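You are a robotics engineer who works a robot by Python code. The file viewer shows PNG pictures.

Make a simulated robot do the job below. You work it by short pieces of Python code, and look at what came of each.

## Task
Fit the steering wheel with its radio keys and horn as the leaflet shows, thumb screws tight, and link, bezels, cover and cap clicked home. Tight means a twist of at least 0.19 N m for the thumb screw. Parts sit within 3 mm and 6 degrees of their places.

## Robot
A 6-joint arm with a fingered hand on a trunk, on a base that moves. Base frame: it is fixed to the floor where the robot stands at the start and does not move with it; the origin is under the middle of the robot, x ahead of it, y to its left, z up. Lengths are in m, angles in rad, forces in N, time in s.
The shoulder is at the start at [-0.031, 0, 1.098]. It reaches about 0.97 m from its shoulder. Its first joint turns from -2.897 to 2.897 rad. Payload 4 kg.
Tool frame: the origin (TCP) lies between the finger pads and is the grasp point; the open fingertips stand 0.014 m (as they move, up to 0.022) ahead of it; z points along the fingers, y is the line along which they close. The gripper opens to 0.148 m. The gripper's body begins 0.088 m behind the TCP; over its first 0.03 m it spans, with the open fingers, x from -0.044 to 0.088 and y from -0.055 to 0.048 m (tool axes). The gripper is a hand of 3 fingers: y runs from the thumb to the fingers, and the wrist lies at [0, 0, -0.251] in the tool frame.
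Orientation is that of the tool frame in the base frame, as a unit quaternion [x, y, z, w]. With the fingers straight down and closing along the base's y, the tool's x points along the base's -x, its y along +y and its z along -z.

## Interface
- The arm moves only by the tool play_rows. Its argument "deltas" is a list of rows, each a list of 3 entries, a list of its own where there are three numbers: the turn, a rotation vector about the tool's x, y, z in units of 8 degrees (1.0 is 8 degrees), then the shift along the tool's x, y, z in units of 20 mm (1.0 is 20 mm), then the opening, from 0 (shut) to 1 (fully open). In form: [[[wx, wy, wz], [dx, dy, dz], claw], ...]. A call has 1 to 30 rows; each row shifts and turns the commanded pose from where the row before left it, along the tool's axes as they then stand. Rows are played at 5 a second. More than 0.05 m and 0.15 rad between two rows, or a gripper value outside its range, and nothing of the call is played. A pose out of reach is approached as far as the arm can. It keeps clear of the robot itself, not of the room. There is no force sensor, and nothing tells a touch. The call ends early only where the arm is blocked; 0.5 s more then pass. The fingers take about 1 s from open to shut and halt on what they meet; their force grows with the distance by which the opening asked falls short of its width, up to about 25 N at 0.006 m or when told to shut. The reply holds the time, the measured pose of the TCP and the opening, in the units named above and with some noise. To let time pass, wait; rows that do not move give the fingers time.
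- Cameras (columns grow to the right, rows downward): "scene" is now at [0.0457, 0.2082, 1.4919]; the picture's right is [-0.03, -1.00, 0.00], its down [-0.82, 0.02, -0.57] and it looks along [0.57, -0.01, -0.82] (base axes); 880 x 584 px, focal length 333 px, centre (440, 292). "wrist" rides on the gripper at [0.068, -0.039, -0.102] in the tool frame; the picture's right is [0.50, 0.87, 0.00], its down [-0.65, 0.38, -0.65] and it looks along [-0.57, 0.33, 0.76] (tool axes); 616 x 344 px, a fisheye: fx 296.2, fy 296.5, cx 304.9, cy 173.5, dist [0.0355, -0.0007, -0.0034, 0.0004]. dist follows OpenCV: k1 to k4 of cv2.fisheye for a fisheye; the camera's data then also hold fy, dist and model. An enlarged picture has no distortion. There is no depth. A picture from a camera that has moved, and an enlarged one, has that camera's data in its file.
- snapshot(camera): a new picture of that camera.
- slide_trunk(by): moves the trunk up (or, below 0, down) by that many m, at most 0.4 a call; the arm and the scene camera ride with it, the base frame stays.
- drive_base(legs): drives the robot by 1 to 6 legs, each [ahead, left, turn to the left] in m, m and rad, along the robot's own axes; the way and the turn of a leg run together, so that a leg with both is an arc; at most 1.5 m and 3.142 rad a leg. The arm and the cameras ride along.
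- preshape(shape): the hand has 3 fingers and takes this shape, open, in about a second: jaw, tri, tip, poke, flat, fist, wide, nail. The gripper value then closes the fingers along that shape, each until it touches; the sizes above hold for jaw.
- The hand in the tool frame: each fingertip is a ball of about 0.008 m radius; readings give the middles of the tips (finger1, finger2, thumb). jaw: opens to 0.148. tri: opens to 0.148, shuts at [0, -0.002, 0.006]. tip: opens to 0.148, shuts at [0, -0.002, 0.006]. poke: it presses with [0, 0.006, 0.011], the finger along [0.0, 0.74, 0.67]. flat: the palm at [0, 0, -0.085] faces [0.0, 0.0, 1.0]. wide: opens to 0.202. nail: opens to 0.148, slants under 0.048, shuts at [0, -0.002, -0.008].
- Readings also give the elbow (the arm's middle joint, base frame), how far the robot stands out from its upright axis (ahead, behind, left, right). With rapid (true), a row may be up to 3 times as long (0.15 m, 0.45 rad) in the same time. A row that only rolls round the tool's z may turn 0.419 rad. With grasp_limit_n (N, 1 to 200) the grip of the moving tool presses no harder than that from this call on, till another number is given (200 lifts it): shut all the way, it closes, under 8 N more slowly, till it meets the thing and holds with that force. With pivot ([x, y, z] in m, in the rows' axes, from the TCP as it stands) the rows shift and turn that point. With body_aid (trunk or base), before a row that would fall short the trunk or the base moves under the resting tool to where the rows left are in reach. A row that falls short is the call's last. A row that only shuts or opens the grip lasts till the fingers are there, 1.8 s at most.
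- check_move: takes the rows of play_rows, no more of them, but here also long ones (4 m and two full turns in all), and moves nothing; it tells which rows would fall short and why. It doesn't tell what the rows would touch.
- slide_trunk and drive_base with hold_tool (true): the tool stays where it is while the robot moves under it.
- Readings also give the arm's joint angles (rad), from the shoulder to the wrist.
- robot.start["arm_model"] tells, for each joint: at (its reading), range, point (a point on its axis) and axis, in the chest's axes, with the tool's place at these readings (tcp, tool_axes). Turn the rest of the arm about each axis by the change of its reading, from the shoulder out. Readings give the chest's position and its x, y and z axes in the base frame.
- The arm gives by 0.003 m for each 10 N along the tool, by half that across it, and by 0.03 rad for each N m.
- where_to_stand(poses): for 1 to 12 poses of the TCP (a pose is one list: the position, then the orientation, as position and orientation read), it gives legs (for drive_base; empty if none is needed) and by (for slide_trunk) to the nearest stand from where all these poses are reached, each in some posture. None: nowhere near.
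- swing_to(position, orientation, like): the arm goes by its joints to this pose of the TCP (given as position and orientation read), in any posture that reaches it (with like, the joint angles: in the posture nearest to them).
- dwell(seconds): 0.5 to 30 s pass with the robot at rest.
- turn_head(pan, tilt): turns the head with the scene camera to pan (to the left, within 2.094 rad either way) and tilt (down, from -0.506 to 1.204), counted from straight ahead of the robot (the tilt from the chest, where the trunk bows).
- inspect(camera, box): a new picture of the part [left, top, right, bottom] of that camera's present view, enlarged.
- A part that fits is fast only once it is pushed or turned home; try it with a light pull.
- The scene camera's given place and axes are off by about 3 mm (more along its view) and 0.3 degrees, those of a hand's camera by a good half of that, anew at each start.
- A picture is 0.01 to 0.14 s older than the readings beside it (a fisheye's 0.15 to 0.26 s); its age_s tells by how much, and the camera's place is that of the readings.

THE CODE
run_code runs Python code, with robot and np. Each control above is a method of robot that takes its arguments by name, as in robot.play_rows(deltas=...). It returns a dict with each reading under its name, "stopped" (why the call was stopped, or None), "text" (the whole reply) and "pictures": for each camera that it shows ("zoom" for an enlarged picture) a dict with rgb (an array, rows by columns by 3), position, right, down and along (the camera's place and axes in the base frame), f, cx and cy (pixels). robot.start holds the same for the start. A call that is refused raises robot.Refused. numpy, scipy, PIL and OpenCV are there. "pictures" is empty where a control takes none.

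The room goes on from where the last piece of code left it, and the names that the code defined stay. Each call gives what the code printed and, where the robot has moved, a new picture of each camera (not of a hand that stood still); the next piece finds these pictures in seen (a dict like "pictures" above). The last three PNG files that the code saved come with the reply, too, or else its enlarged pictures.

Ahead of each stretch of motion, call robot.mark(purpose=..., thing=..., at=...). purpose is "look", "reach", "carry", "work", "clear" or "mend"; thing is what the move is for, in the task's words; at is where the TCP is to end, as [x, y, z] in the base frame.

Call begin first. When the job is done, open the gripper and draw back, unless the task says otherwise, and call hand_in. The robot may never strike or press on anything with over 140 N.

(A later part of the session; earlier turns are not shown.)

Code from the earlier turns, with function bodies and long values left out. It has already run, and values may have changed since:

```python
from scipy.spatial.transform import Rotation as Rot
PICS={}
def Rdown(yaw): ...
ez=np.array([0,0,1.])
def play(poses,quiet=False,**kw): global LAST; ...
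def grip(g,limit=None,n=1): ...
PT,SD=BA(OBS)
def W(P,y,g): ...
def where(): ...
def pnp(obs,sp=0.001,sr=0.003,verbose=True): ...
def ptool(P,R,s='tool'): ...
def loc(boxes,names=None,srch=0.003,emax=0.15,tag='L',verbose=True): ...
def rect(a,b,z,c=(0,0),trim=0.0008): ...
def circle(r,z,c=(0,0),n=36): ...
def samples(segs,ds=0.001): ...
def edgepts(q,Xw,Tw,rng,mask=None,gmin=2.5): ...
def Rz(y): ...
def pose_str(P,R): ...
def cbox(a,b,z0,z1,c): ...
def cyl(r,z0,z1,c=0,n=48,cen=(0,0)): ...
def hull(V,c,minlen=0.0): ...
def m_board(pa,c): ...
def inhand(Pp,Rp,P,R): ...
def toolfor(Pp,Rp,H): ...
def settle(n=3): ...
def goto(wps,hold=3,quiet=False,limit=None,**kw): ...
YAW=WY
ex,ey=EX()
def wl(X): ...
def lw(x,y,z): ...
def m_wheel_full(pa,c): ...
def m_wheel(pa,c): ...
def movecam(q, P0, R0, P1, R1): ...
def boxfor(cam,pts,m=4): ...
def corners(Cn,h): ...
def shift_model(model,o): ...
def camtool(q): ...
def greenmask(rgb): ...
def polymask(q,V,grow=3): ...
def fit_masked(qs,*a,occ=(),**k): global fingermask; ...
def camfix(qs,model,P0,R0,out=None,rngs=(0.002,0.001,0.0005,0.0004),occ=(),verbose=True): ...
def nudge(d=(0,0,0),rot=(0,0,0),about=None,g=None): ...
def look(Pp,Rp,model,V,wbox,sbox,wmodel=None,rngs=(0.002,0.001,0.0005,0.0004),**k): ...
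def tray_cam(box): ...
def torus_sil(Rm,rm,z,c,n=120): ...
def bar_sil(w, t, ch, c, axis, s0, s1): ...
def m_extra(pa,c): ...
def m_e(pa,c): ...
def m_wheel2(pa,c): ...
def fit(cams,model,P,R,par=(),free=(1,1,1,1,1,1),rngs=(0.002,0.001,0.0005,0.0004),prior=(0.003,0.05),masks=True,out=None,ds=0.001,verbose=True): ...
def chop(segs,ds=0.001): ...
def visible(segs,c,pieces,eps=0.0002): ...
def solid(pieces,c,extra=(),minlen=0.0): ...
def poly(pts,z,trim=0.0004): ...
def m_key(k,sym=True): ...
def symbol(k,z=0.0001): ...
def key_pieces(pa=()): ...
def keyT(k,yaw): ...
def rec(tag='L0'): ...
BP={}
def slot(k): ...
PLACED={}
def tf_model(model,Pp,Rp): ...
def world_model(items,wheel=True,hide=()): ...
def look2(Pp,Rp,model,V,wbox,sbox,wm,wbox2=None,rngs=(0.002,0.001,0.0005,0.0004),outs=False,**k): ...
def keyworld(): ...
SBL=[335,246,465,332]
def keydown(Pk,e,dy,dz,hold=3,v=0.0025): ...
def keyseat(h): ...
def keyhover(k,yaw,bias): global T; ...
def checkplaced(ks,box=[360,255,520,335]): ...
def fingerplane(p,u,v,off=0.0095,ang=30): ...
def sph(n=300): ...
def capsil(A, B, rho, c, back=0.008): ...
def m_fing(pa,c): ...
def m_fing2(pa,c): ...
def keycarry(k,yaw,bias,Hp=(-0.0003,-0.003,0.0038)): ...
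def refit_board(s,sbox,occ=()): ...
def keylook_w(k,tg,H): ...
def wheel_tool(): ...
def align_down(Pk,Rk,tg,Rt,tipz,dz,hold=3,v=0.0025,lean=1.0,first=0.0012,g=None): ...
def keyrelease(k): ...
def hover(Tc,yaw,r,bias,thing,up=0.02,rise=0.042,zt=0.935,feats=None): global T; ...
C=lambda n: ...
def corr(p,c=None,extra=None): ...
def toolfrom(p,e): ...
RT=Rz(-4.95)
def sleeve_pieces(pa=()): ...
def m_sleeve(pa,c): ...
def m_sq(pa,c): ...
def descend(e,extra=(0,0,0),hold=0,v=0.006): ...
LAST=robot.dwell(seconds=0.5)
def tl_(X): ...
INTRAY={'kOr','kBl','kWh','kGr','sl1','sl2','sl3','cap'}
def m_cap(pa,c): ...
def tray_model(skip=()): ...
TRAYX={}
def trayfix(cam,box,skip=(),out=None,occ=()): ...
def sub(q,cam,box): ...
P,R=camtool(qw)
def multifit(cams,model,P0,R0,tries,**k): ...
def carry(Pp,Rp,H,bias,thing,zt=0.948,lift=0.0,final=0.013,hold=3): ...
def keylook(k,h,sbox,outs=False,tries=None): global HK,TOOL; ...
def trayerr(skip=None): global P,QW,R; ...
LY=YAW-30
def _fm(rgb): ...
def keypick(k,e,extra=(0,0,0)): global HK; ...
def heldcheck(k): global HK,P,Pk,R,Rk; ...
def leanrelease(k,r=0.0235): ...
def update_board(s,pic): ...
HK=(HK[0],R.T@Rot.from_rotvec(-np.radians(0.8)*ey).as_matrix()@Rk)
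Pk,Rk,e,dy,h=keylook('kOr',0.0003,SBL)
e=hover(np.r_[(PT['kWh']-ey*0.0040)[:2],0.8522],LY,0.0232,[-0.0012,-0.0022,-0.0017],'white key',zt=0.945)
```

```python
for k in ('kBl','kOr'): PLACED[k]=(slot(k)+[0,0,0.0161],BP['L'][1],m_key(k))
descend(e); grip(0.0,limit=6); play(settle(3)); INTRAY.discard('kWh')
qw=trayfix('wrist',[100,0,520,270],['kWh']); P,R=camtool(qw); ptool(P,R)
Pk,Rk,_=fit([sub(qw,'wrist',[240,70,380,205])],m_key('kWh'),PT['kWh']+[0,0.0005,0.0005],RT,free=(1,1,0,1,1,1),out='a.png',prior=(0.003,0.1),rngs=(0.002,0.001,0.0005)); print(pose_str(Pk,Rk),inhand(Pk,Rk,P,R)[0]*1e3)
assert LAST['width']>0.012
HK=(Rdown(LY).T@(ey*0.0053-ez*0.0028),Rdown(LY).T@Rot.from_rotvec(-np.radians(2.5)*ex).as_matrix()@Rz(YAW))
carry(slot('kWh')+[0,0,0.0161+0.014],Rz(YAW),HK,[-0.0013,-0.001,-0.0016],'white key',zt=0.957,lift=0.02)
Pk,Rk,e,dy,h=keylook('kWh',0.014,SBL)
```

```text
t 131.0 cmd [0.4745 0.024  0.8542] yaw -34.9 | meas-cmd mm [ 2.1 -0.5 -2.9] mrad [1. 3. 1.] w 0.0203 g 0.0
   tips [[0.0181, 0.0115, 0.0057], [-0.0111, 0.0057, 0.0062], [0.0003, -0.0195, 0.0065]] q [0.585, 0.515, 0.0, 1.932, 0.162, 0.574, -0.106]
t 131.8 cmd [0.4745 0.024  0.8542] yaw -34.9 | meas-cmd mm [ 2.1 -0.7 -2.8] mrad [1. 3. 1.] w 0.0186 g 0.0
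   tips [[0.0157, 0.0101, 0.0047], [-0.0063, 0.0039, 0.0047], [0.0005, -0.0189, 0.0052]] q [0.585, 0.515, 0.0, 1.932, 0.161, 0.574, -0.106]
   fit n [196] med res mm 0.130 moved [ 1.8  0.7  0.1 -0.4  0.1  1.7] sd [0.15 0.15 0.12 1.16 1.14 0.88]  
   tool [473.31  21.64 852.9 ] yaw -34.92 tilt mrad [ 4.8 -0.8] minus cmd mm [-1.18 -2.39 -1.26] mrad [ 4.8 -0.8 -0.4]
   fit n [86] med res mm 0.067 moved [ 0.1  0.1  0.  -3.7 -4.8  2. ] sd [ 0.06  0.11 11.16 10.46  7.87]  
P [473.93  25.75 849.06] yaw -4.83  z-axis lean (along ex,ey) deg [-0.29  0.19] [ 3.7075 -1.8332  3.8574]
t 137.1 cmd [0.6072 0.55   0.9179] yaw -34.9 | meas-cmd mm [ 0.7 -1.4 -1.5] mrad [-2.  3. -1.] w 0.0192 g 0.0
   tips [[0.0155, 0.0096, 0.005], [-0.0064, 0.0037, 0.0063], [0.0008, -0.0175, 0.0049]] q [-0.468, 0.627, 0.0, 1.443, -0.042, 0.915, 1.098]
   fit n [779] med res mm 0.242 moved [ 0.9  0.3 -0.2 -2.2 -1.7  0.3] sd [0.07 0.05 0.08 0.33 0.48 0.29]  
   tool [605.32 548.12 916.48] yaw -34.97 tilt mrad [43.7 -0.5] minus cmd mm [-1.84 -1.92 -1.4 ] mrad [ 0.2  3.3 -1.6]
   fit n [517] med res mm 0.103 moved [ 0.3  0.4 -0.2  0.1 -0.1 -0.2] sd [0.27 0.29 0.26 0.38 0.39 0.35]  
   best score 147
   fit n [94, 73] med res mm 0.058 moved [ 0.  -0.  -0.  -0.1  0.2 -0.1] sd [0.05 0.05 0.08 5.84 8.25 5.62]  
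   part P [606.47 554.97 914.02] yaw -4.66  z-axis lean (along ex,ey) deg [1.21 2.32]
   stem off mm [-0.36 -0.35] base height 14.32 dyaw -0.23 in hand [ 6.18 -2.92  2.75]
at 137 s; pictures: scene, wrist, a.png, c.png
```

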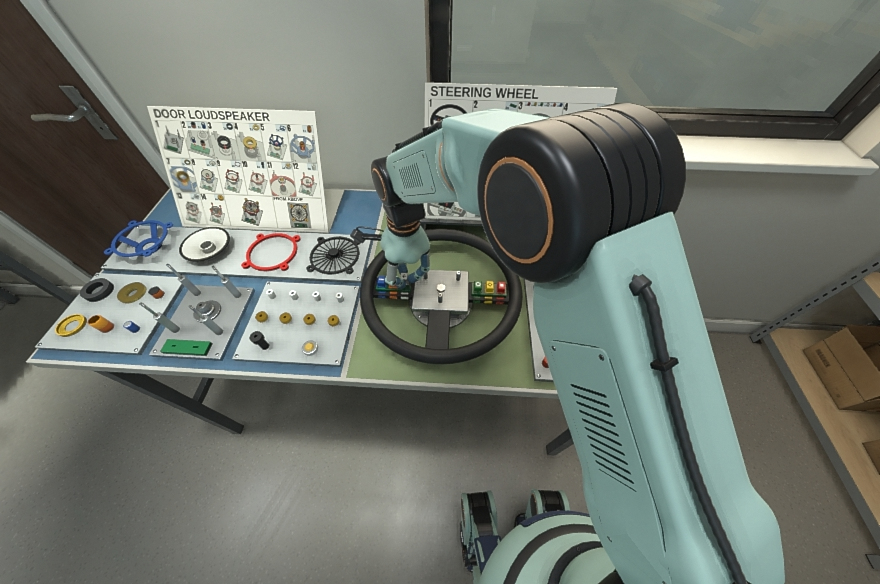

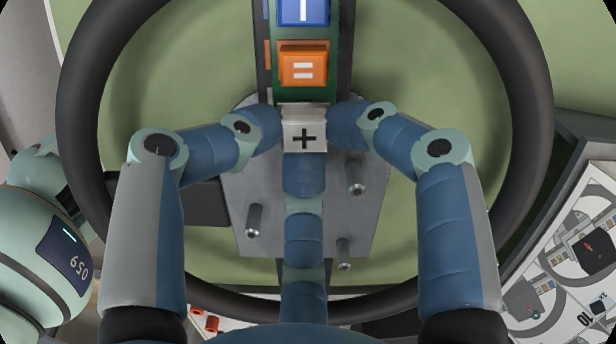

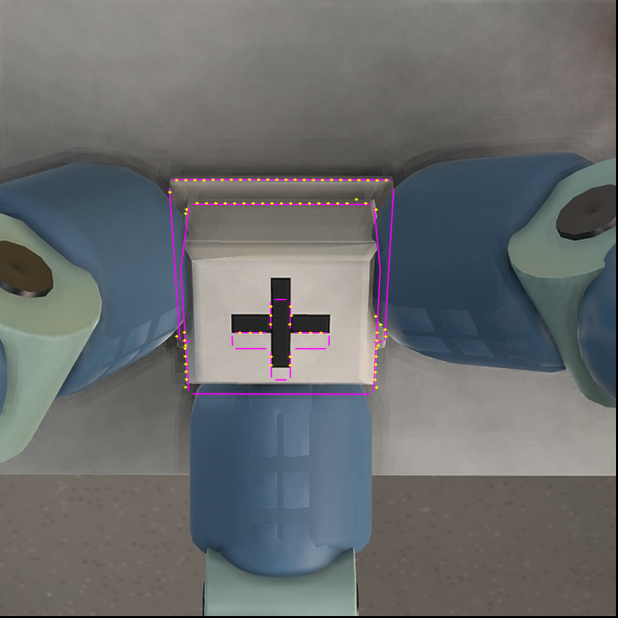

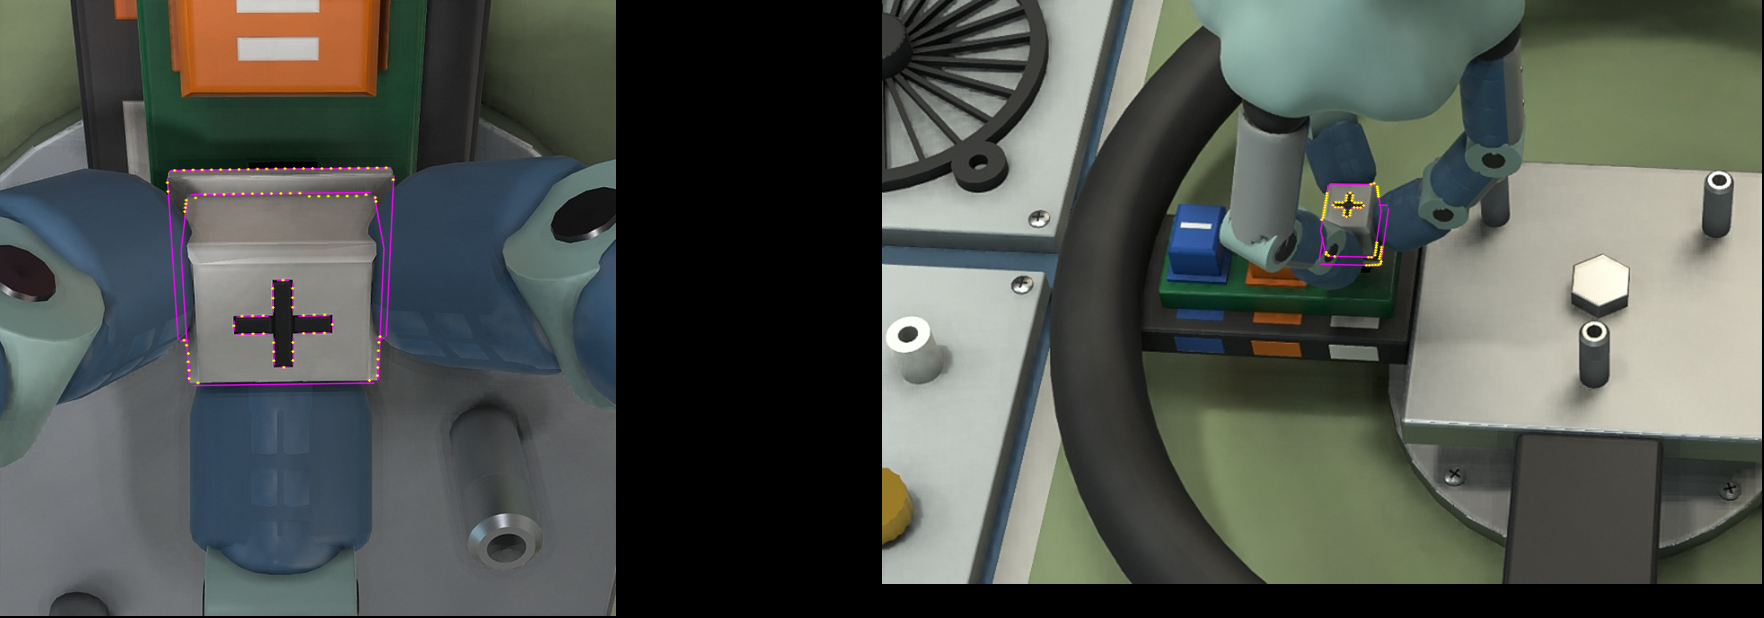

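```python
align_down(Pk,Rk,slot('kWh'),Rz(YAW),-0.022,h-0.0004,lean=0.6)
Pk,Rk,e,dy,h=keylook('kWh',0.0004,SBL)
```

```text
t 139.2 cmd [0.6072 0.5498 0.9039] yaw -35.1 | meas-cmd mm [ 0.  -0.9 -0.3] mrad [ 2.  0. -3.] w 0.0198 g 0.0
   tips [[0.0155, 0.0094, 0.0052], [-0.0072, 0.004, 0.0049], [0.0008, -0.0175, 0.0049]] q [-0.459, 0.63, 0.0, 1.482, -0.023, 0.843, 1.086]
   fit n [678] med res mm 0.186 moved [ 1.4  0.3  0.7 -1.6 -1.5  2.9] sd [0.06 0.04 0.07 0.33 0.51 0.29]  
   tool [605.64 548.12 903.42] yaw -35.45 tilt mrad [ 69.7 -19.1] minus cmd mm [-1.51 -1.64 -0.45] mrad [ 3.3 -0.  -6.1]
   fit n [497] med res mm 0.170 moved [ 0.3  0.5 -0.3 -0.4 -0.1  0.5] sd [0.27 0.28 0.26 0.4  0.39 0.35]  
   best score 155
   fit n [94, 71] med res mm 0.034 moved [ 0.  -0.  -0.   0.   0.6 -0.3] sd [0.05 0.04 0.07 5.27 7.93 5.04]  
   part P [606.74 554.74 901.24] yaw -6.24  z-axis lean (along ex,ey) deg [-0.39  0.65]
   stem off mm [0.54 0.09] base height 1.54 dyaw -1.81 in hand [ 5.87 -2.89  2.65]
at 139 s; pictures: scene, wrist, c.png
```

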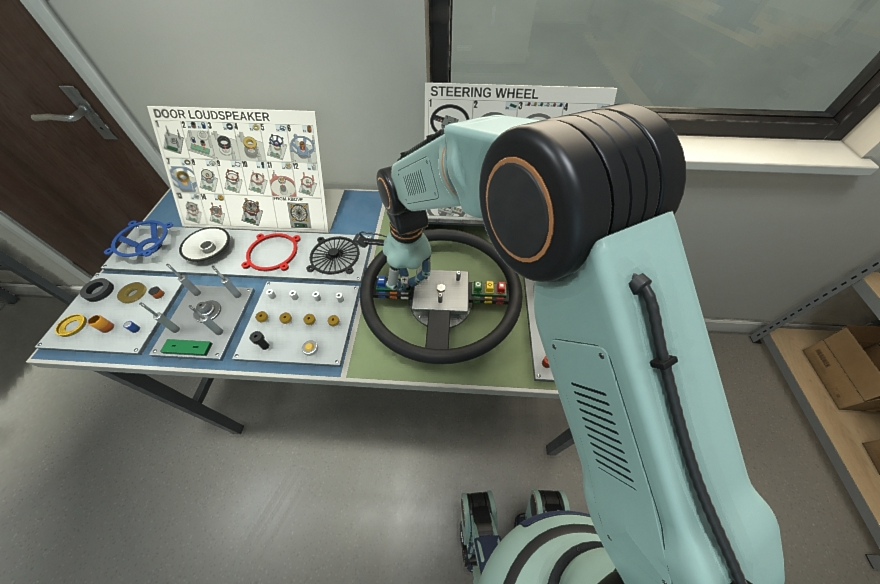

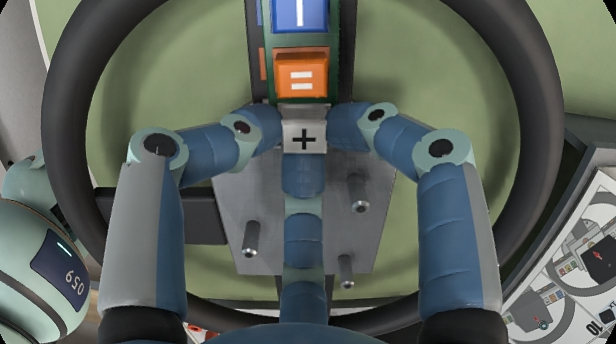

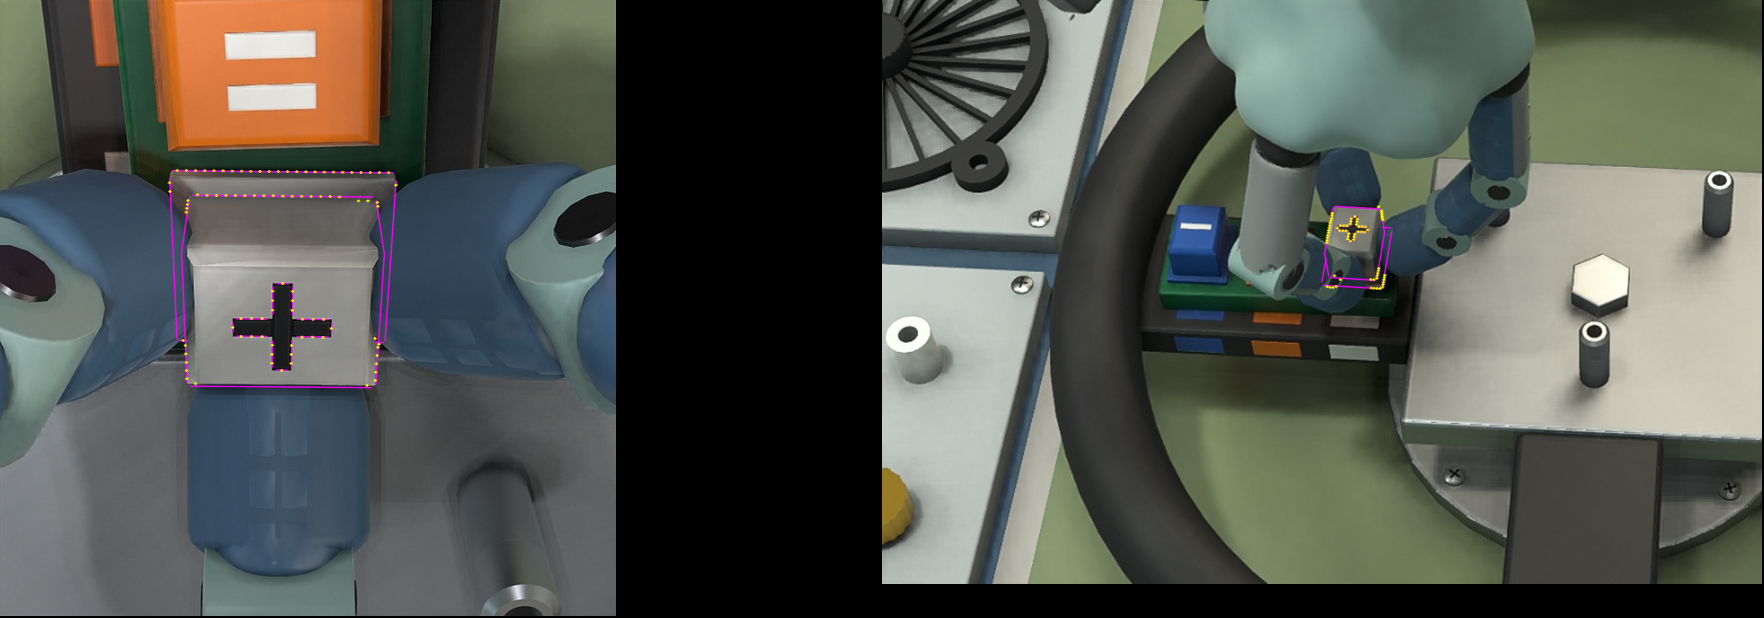

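```python
def m_bez(pa,c):
    a,b,h,ch,wa,wb=pa if len(pa) else ZD
    return hull(cbox(a,b,-h,0,ch),c,0.004)+sum((rect(wa,wb,0,(0,y)) for y in (-.026,0,.026)),[])
ZD=(.0382,.0853,.0183,.0012,.0223,.0183)
M=(PT['b1b']+PT['b2b'])/2+ex*0.03
Z1=np.r_[(M+ex*0.0300+ey*0.0515)[:2],0.8505]; Z2=np.r_[(M+ex*0.0268-ey*0.0585)[:2],0.8505]
views=[C(n) for n in ('A_trayF','B_trayF','B_w1','B_w2')]
for nm,X,y in (('z1',Z1,YAW+1.6),('z2',Z2,YAW-5.3)):
    Pz,Rzz,_=fit(views,m_bez,X,Rz(y),free=(1,1,1,0,0,1),rngs=(0.003,0.002,0.001),verbose=False)
    Pz,Rzz,pa=fit(views,m_bez,Pz,Rzz,par=ZD,free=(1,1,1,0,0,1),rngs=(0.001,0.0005,0.0004),out='a.png' if nm=='z1' else None); print(nm,pose_str(Pz,Rzz)); PT[nm]=Pz; globals()['R'+nm]=Rzz
ZD=tuple(pa)
```

```text
fit n [479, 450, 491, 483] med res mm 0.093 moved [-0.1  0.   0.1  0.   0.   0.5] sd [0.03 0.01 0.04 0.55 0.13 0.08 0.09 0.09 0.04 0.03] par [38.57 84.12 19.07  1.14 22.12 18.38]
z1 P [608.35 207.02 848.86] yaw -3.34  z-axis lean (along ex,ey) deg [0. 0.]
   fit n [472, 462, 472, 462] med res mm 0.080 moved [-0.2  0.   0.1  0.   0.  -0.5] sd [0.03 0.01 0.04 0.51 0.24 0.2  0.08 0.07 0.04 0.03] par [36.98 82.93 17.97 -0.07 22.09 18.36]
z2 P [595.92  97.69 848.86] yaw -10.32  z-axis lean (along ex,ey) deg [0. 0.]
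at 139 s; pictures: a.png
```

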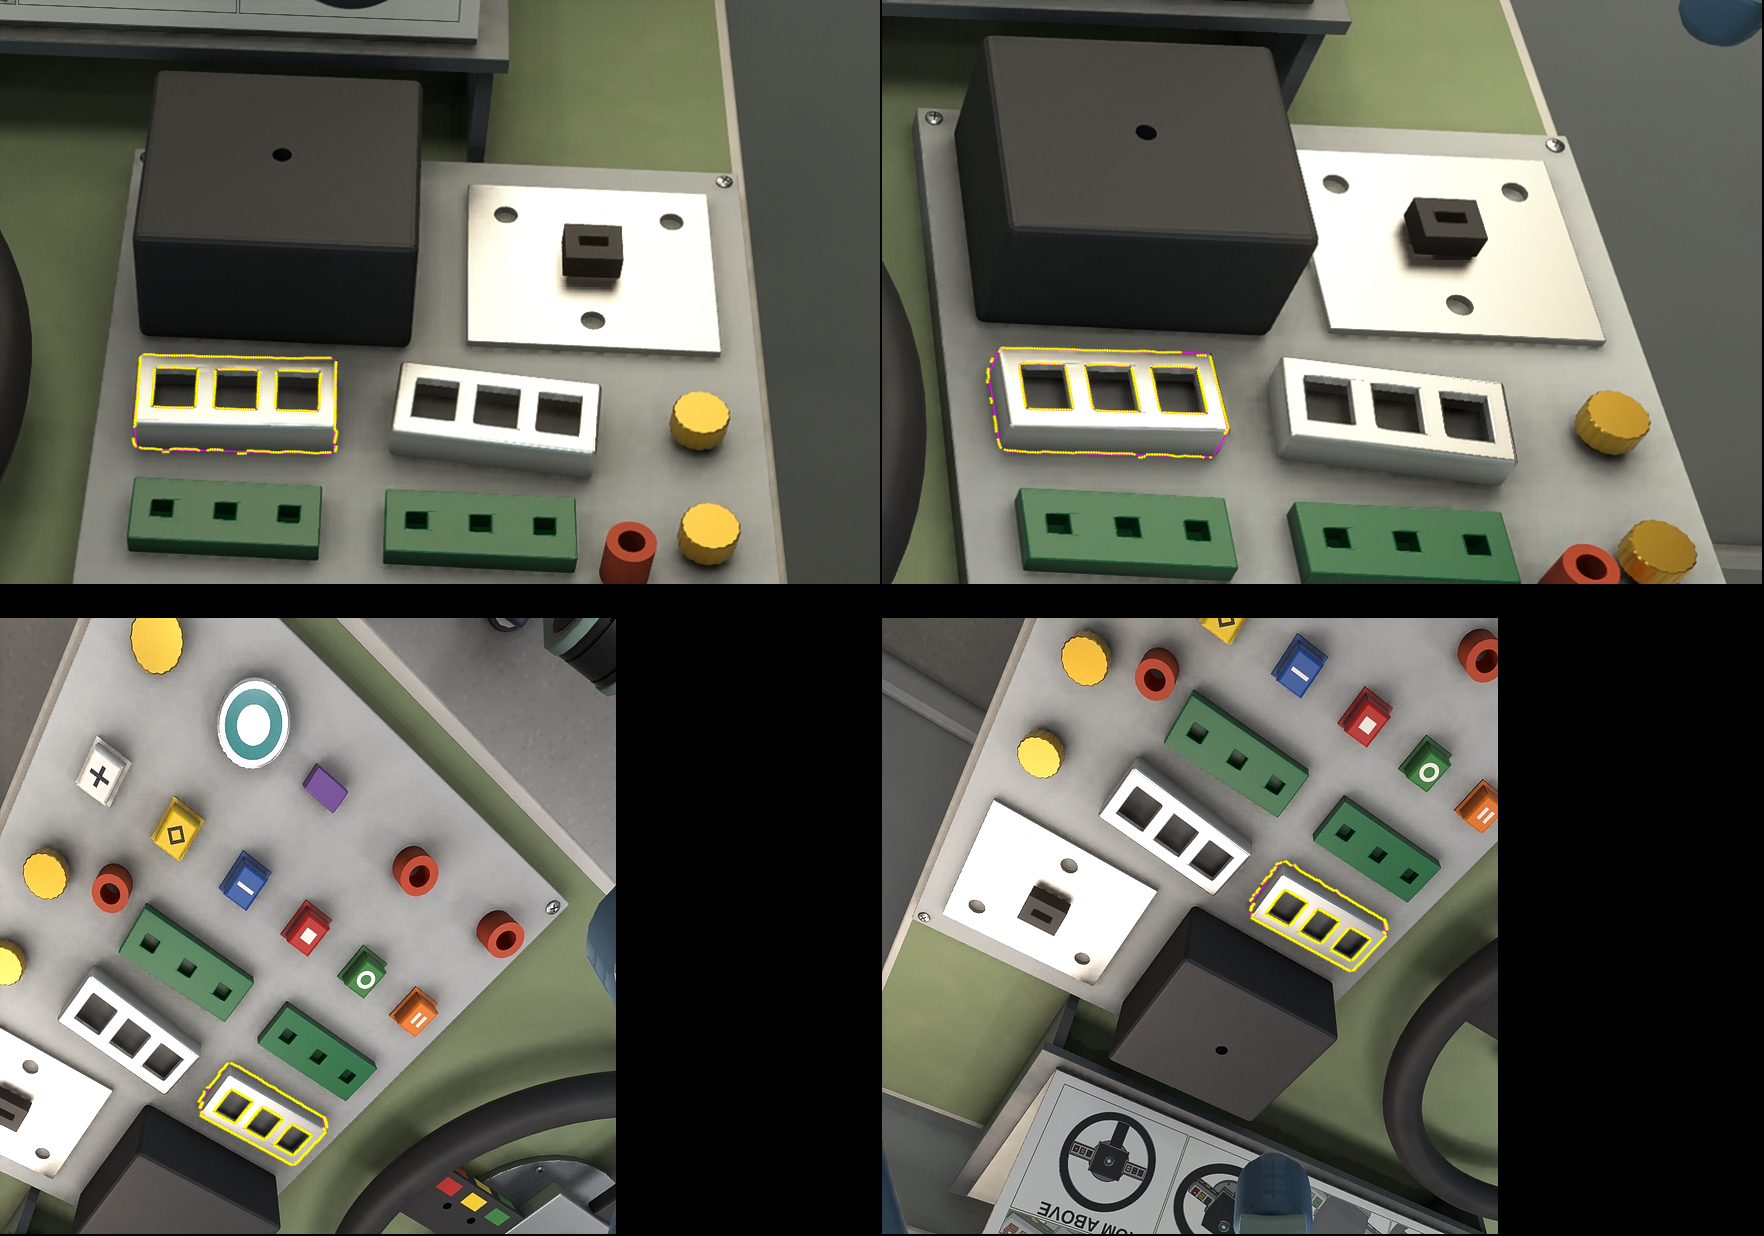

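```python
ZD=(.0384,.0844,.0165,.0012,.0221,.0184)
def m_cov(pa,c):
    a,b,h,ch,rh=pa if len(pa) else CD
    return hull(cbox(a,b,-h,0,ch),c,0.006)+circle(rh,0,n=18)
CD=(.102,.112,.0615,.002,.004)
views=[C(n) for n in ('A_trayF','B_trayF','B_w2','w0')]
Pc,Rc,pa=fit(views,m_cov,PT['covh'],Rz(-5),par=CD,free=(0,0,0,0,0,1),rngs=(0.006,0.004,0.002,0.001,0.0005),prior=(0.003,0.2),ds=0.002); CD=tuple(pa)
Pc,Rc,pa=fit(views,m_cov,Pc,Rc,par=CD,free=(1,1,1,0,0,1),rngs=(0.001,0.0005,0.0004),out='a.png',ds=0.002); CD=tuple(pa); print(pose_str(Pc,Rc)); PT['cov']=Pc; Rcov=Rc
PH=[(.030,.038),(.030,-.038),(-.034,0)]
d=PT['pL']-PT['pR']; py=np.degrees(np.arctan2(-d[0],d[1])); Rpl=Rz(py); Ppl=(PT['pL']+PT['pR'])/2-Rpl@[.03,0,0]; print(Ppl,py,Rpl.T@(PT['pN']-Ppl))
def plate_pieces(pa=()):
    a,b,t,rh,sa,sb,sh,ha,hb=pa if len(pa) else LD
    return [cbox(a,b,-t,0,0.0002),cbox(sa,sb,0,sh,0.0003)]
def m_plate(pa,c):
    a,b,t,rh,sa,sb,sh,ha,hb=pa if len(pa) else LD
    return solid(plate_pieces(pa),c,sum((circle(rh,0.00005,cc,24) for cc in PH),[])+rect(ha,hb,sh+.00005,trim=.0004),0.003)
LD=(.096,.106,.003,.0054,.018,.026,.012,.006,.014)
Pp,Rp,pa=fit(views,m_plate,Ppl,Rpl,par=LD,free=(0,0,0,0,0,0),rngs=(0.004,0.003,0.002,0.001,0.0005)); LD=tuple(pa)
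Pp,Rp,pa=fit(views,m_plate,Ppl,Rpl,par=LD,free=(1,1,1,0,0,1),rngs=(0.001,0.0005,0.0004),out='b.png'); LD=tuple(pa); print(pose_str(Pp,Rp)); PT['plate']=Pp; Rpl=Rp
```

```text
fit n [285, 291, 292, 292] med res mm 0.072 moved [0.  0.  0.  0.  0.  1.3] sd [0.37 0.09 0.04 0.04 0.05 0.04] par [107.81 119.35  61.93   2.4    3.96]
   fit n [284, 293, 294, 294] med res mm 0.069 moved [-0.  -0.  -0.1  0.   0.  -0.4] sd [0.03 0.02 0.05 0.37 0.1  0.05 0.09 0.09 0.05] par [107.69 119.28  61.74   2.24   3.96]
P [701.75 185.22 894.02] yaw -4.95  z-axis lean (along ex,ey) deg [0. 0.]
[0.6894 0.0457 0.8363] -4.984222469914214 [-0.034  -0.0001 -0.    ]
   fit n [669, 598, 684, 634] med res mm 0.081 moved [0. 0. 0. 0. 0. 0.] sd [0.04 0.03 0.03 0.02 0.08 0.05 0.04 0.08 0.22] par [ 98.52 110.39   0.51   5.33  15.74  25.65  12.07   0.    12.7 ]
   fit n [673, 596, 684, 633] med res mm 0.066 moved [ 0.1 -0.  -0.3  0.   0.   0.5] sd [0.02 0.01 0.03 0.26 0.04 0.03 0.04 0.01 0.08 0.05 0.04 0.08 0.21] par [ 98.43 110.39   0.15   5.32  15.53  25.71  12.27   0.    12.69]
P [689.56  45.71 836.  ] yaw -4.95  z-axis lean (along ex,ey) deg [0. 0.]
at 139 s; pictures: a.png, b.png
```

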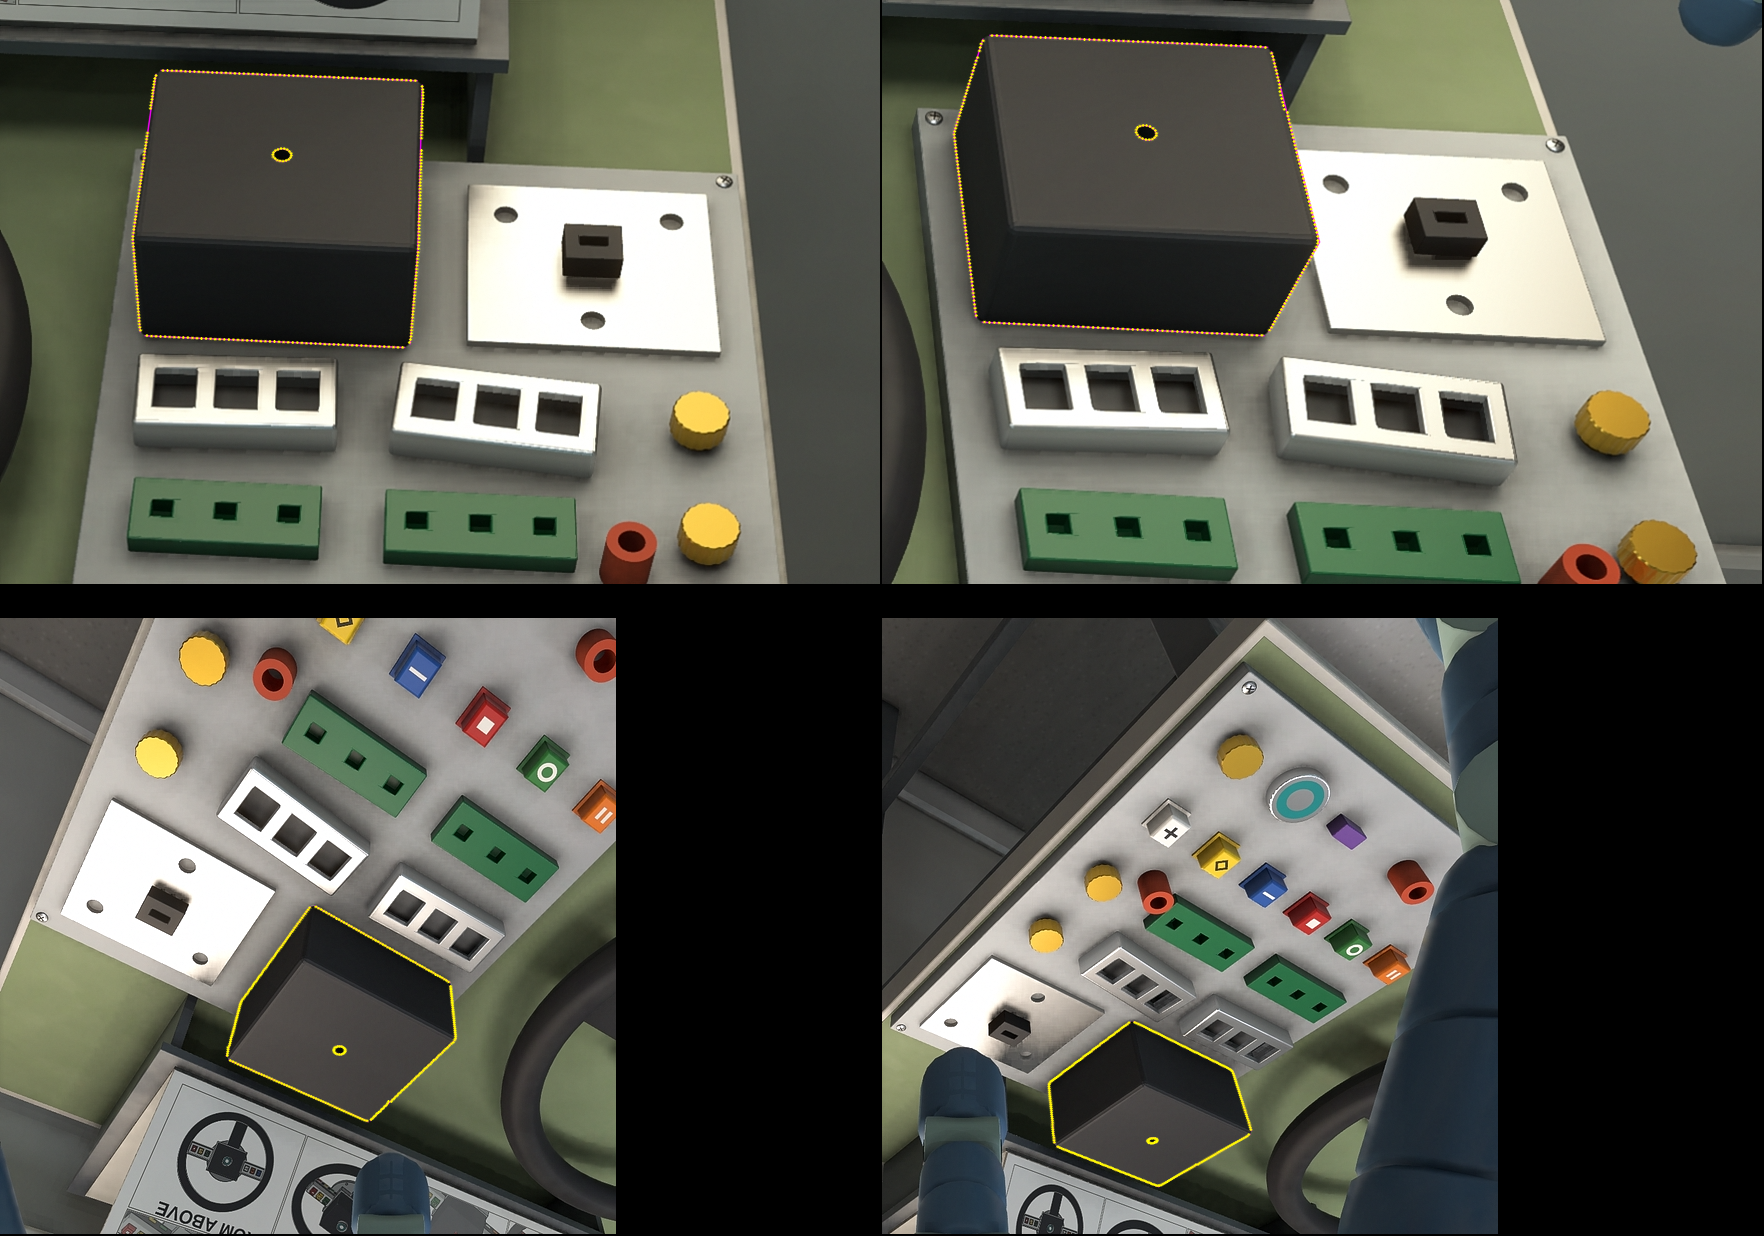

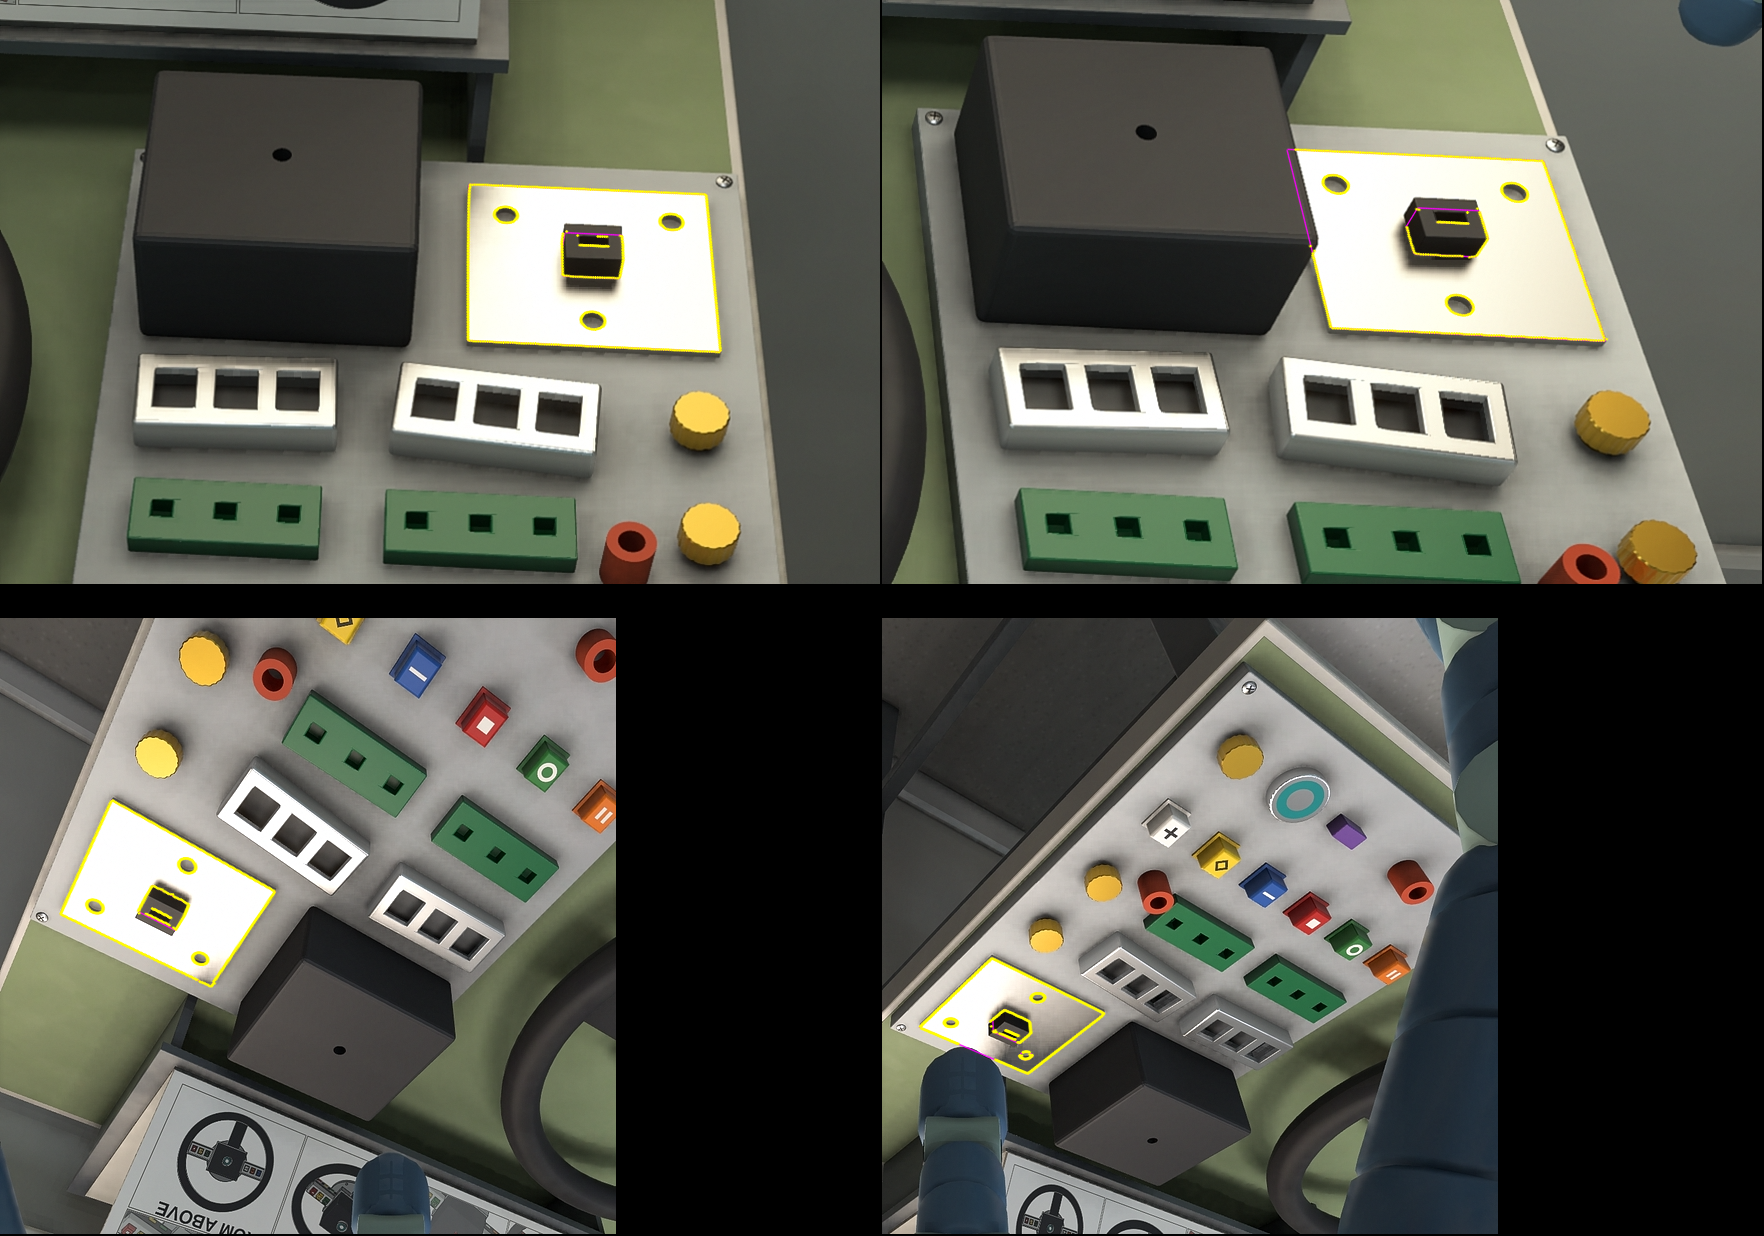

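```python
leanrelease('kWh')
def m_plate_top(pa,c): return rect(.0984,.1104,0)+sum((circle(.0053,0.00005,cc,24) for cc in PH),[])
def m_cov_l(pa,c): return [(a,a+(b-a)*.4) for a,b in chop(hull(cbox(CD[0],CD[1],-CD[2],0,CD[3]),c,0.006),0.003)]+circle(CD[4],0,n=18)
TRAYX['plate']=(PT['plate']+[0,0,0.0002],m_plate_top); TRAYX['cov']=(PT['cov'],m_cov_l)
def bezT(Pz,Rzz,s): return np.r_[(Pz+Rzz@[-0.00985,s*0.004,0])[:2],0.8507]
def yaw_of(Rp): return np.degrees(np.arctan2(Rp[1,0],Rp[0,0]))
e=hover(bezT(PT['z2'],Rz2,-1),yaw_of(Rz2)-60,0.042,[-0.0012,-0.002,-0.0016],'left bezel',zt=0.95,up=0.024)
checkplaced(['kBl','kOr','kWh']); update_board('L',PICS['a']); update_board('R',PICS['a'])
qs=trayfix('scene',[525,245,670,340])
def m_bezw(pa,c): return sum((rect(ZD[4],ZD[5],0,(0,y)) for y in (-.026,0,.026)),[])+[s for s in hull(cbox(ZD[0],ZD[1],-ZD[2],0,ZD[3]),c,0.004) if min(s[0][2],s[1][2])>-0.003]
Pz,Rzz,_=fit([sub(QW,'wrist',[170,0,440,250]),qs],m_bezw,PT['z2'],Rz2,free=(1,1,0,0,0,1),out='c.png'); print(pose_str(Pz,Rzz),(Pz-PT['z2'])*1e3)
```

```text
t 145.1 cmd [0.5867 0.0975 0.8763] yaw -70.3 | meas-cmd mm [ 0.3 -0.5 -2.6] mrad [ 2.  0. -2.] w 0.0671 g 0.459
   tips [[0.0363, 0.0217, 0.0065], [-0.0358, 0.0203, 0.0058], [0.0, -0.0417, 0.0058]] q [0.356, 0.579, 0.0, 1.667, 0.084, 0.754, 0.815]
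   fit n [426] med res mm 0.092 moved [-0.5  0.9  0.3  1.5 -0.3  0.6] sd [0.1  0.06 0.09 0.38 0.61 0.27]  
   tool [585.59  95.26 875.67] yaw -70.47 tilt mrad [2.6 1. ] minus cmd mm [-1.12 -2.26 -0.63] mrad [ 2.6  1.  -2.6]
err [ 0.1  -0.25 24.97]
kBl offset y,z mm [ 0.4  -0.56] P [610.34 606.69 899.27] yaw -4.90  z-axis lean (along ex,ey) deg [ 0.2  -0.14]
kOr offset y,z mm [ 0.13 -0.39] P [608.33 580.49 899.38] yaw -4.09  z-axis lean (along ex,ey) deg [ 0.2  -0.14]
kWh offset y,z mm [-0.07  0.3 ] P [606.32 554.37 900.01] yaw -6.95  z-axis lean (along ex,ey) deg [ 0.19 -0.15]
board L P [608.32 580.48 883.67] yaw -3.71  z-axis lean (along ex,ey) deg [ 0.2  -0.14] [ -0.   107.41  10.38]
board R P [589.71 366.5  883.14] yaw -4.67  z-axis lean (along ex,ey) deg [ 0.2  -0.14] [  -0.27 -107.38    9.84]
   fit n [673] med res mm 0.116 moved [-0.1 -0.  -0.3  0.4 -0.5  0.4] sd [0.19 0.24 0.26 0.31 0.27 0.2 ]  
   fit n [244, 185] med res mm 0.263 moved [ 0.5 -0.4  0.   0.   0.  -5.1] sd [0.04 0.03 1.43]  
P [596.47  97.32 848.86] yaw -10.61  z-axis lean (along ex,ey) deg [0. 0.] [ 0.5487 -0.3677  0.    ]
at 145 s; pictures: scene, wrist, a.png, c.png
```

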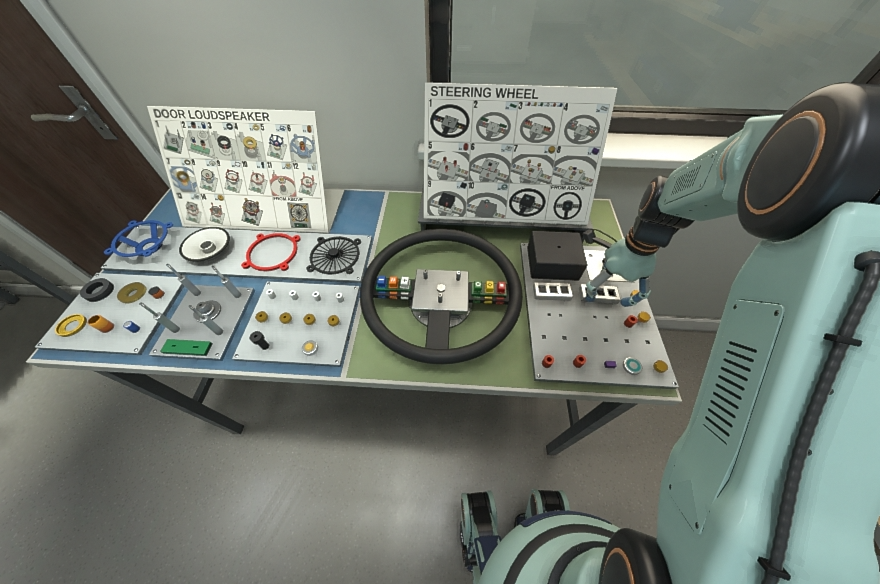

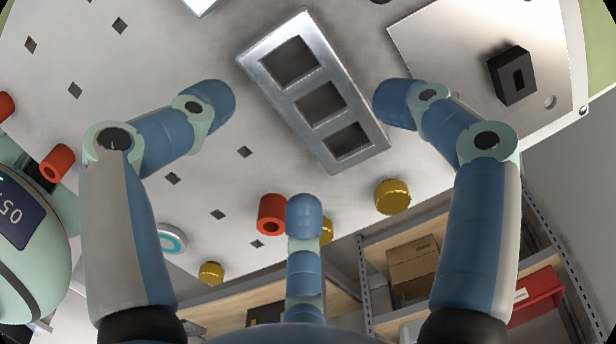

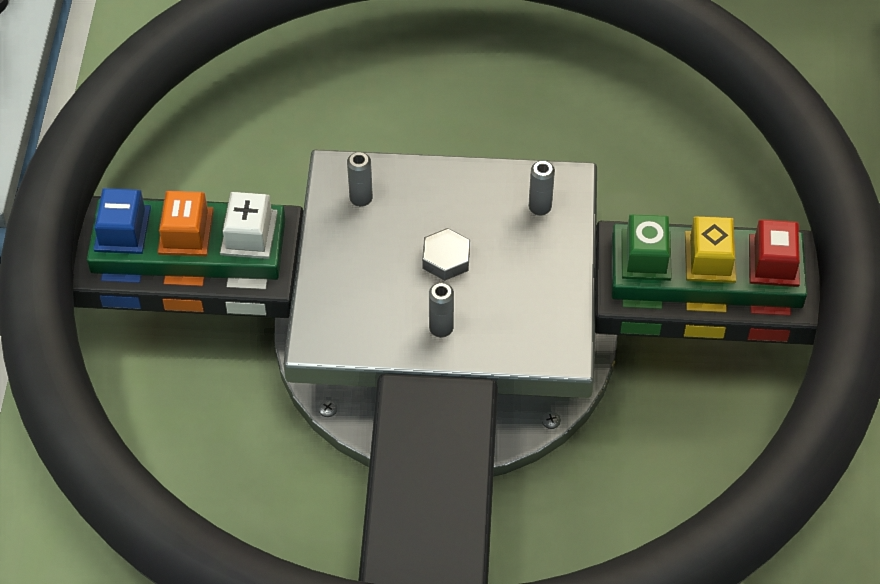

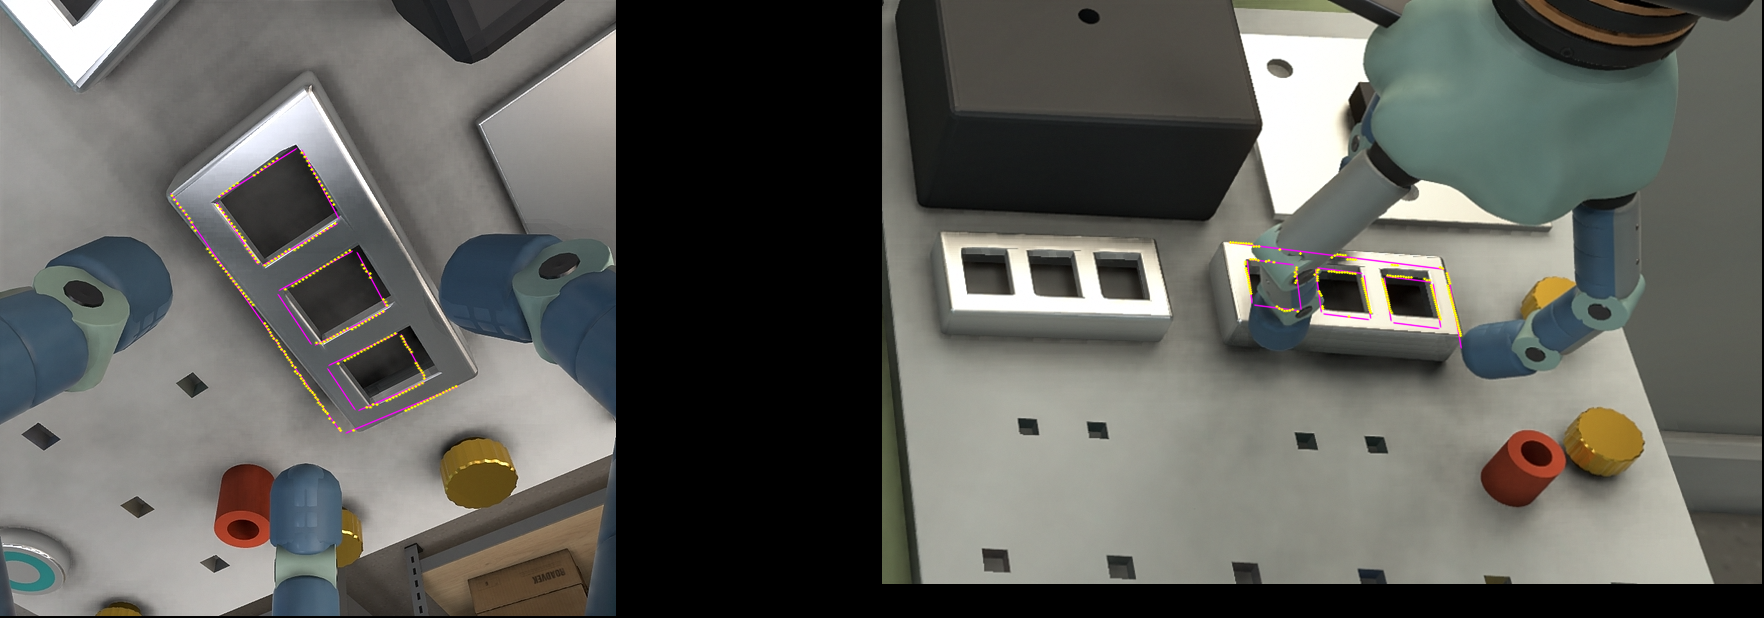

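```python
cams=[sub(QW,'wrist',[170,0,440,250]),qs]
Pz,Rzz=multifit(cams,m_bezw,PT['z2'],Rz2,[((x,0,0),(0,0,a)) for x,a in ((0.001,1.5),(0.002,3),(0.003,4.5),(0.003,2))],free=(1,1,0,0,0,1),rngs=(0.002,0.001,0.0005))
Pz,Rzz,_=fit(cams,m_bezw,Pz,Rzz,free=(1,1,0,0,0,1),rngs=(0.0007,0.0004),out='c.png'); print(pose_str(Pz,Rzz),(Pz-PT['z2'])*1e3)
```

```text
best score 245
   fit n [278, 259] med res mm 0.265 moved [-0.   0.   0.   0.   0.  -0.3] sd [0.03 0.02 1.33]  
P [598.66  97.32 848.86] yaw -6.57  z-axis lean (along ex,ey) deg [0. 0.] [ 2.7387 -0.3638  0.    ]
at 145 s; pictures: c.png
```

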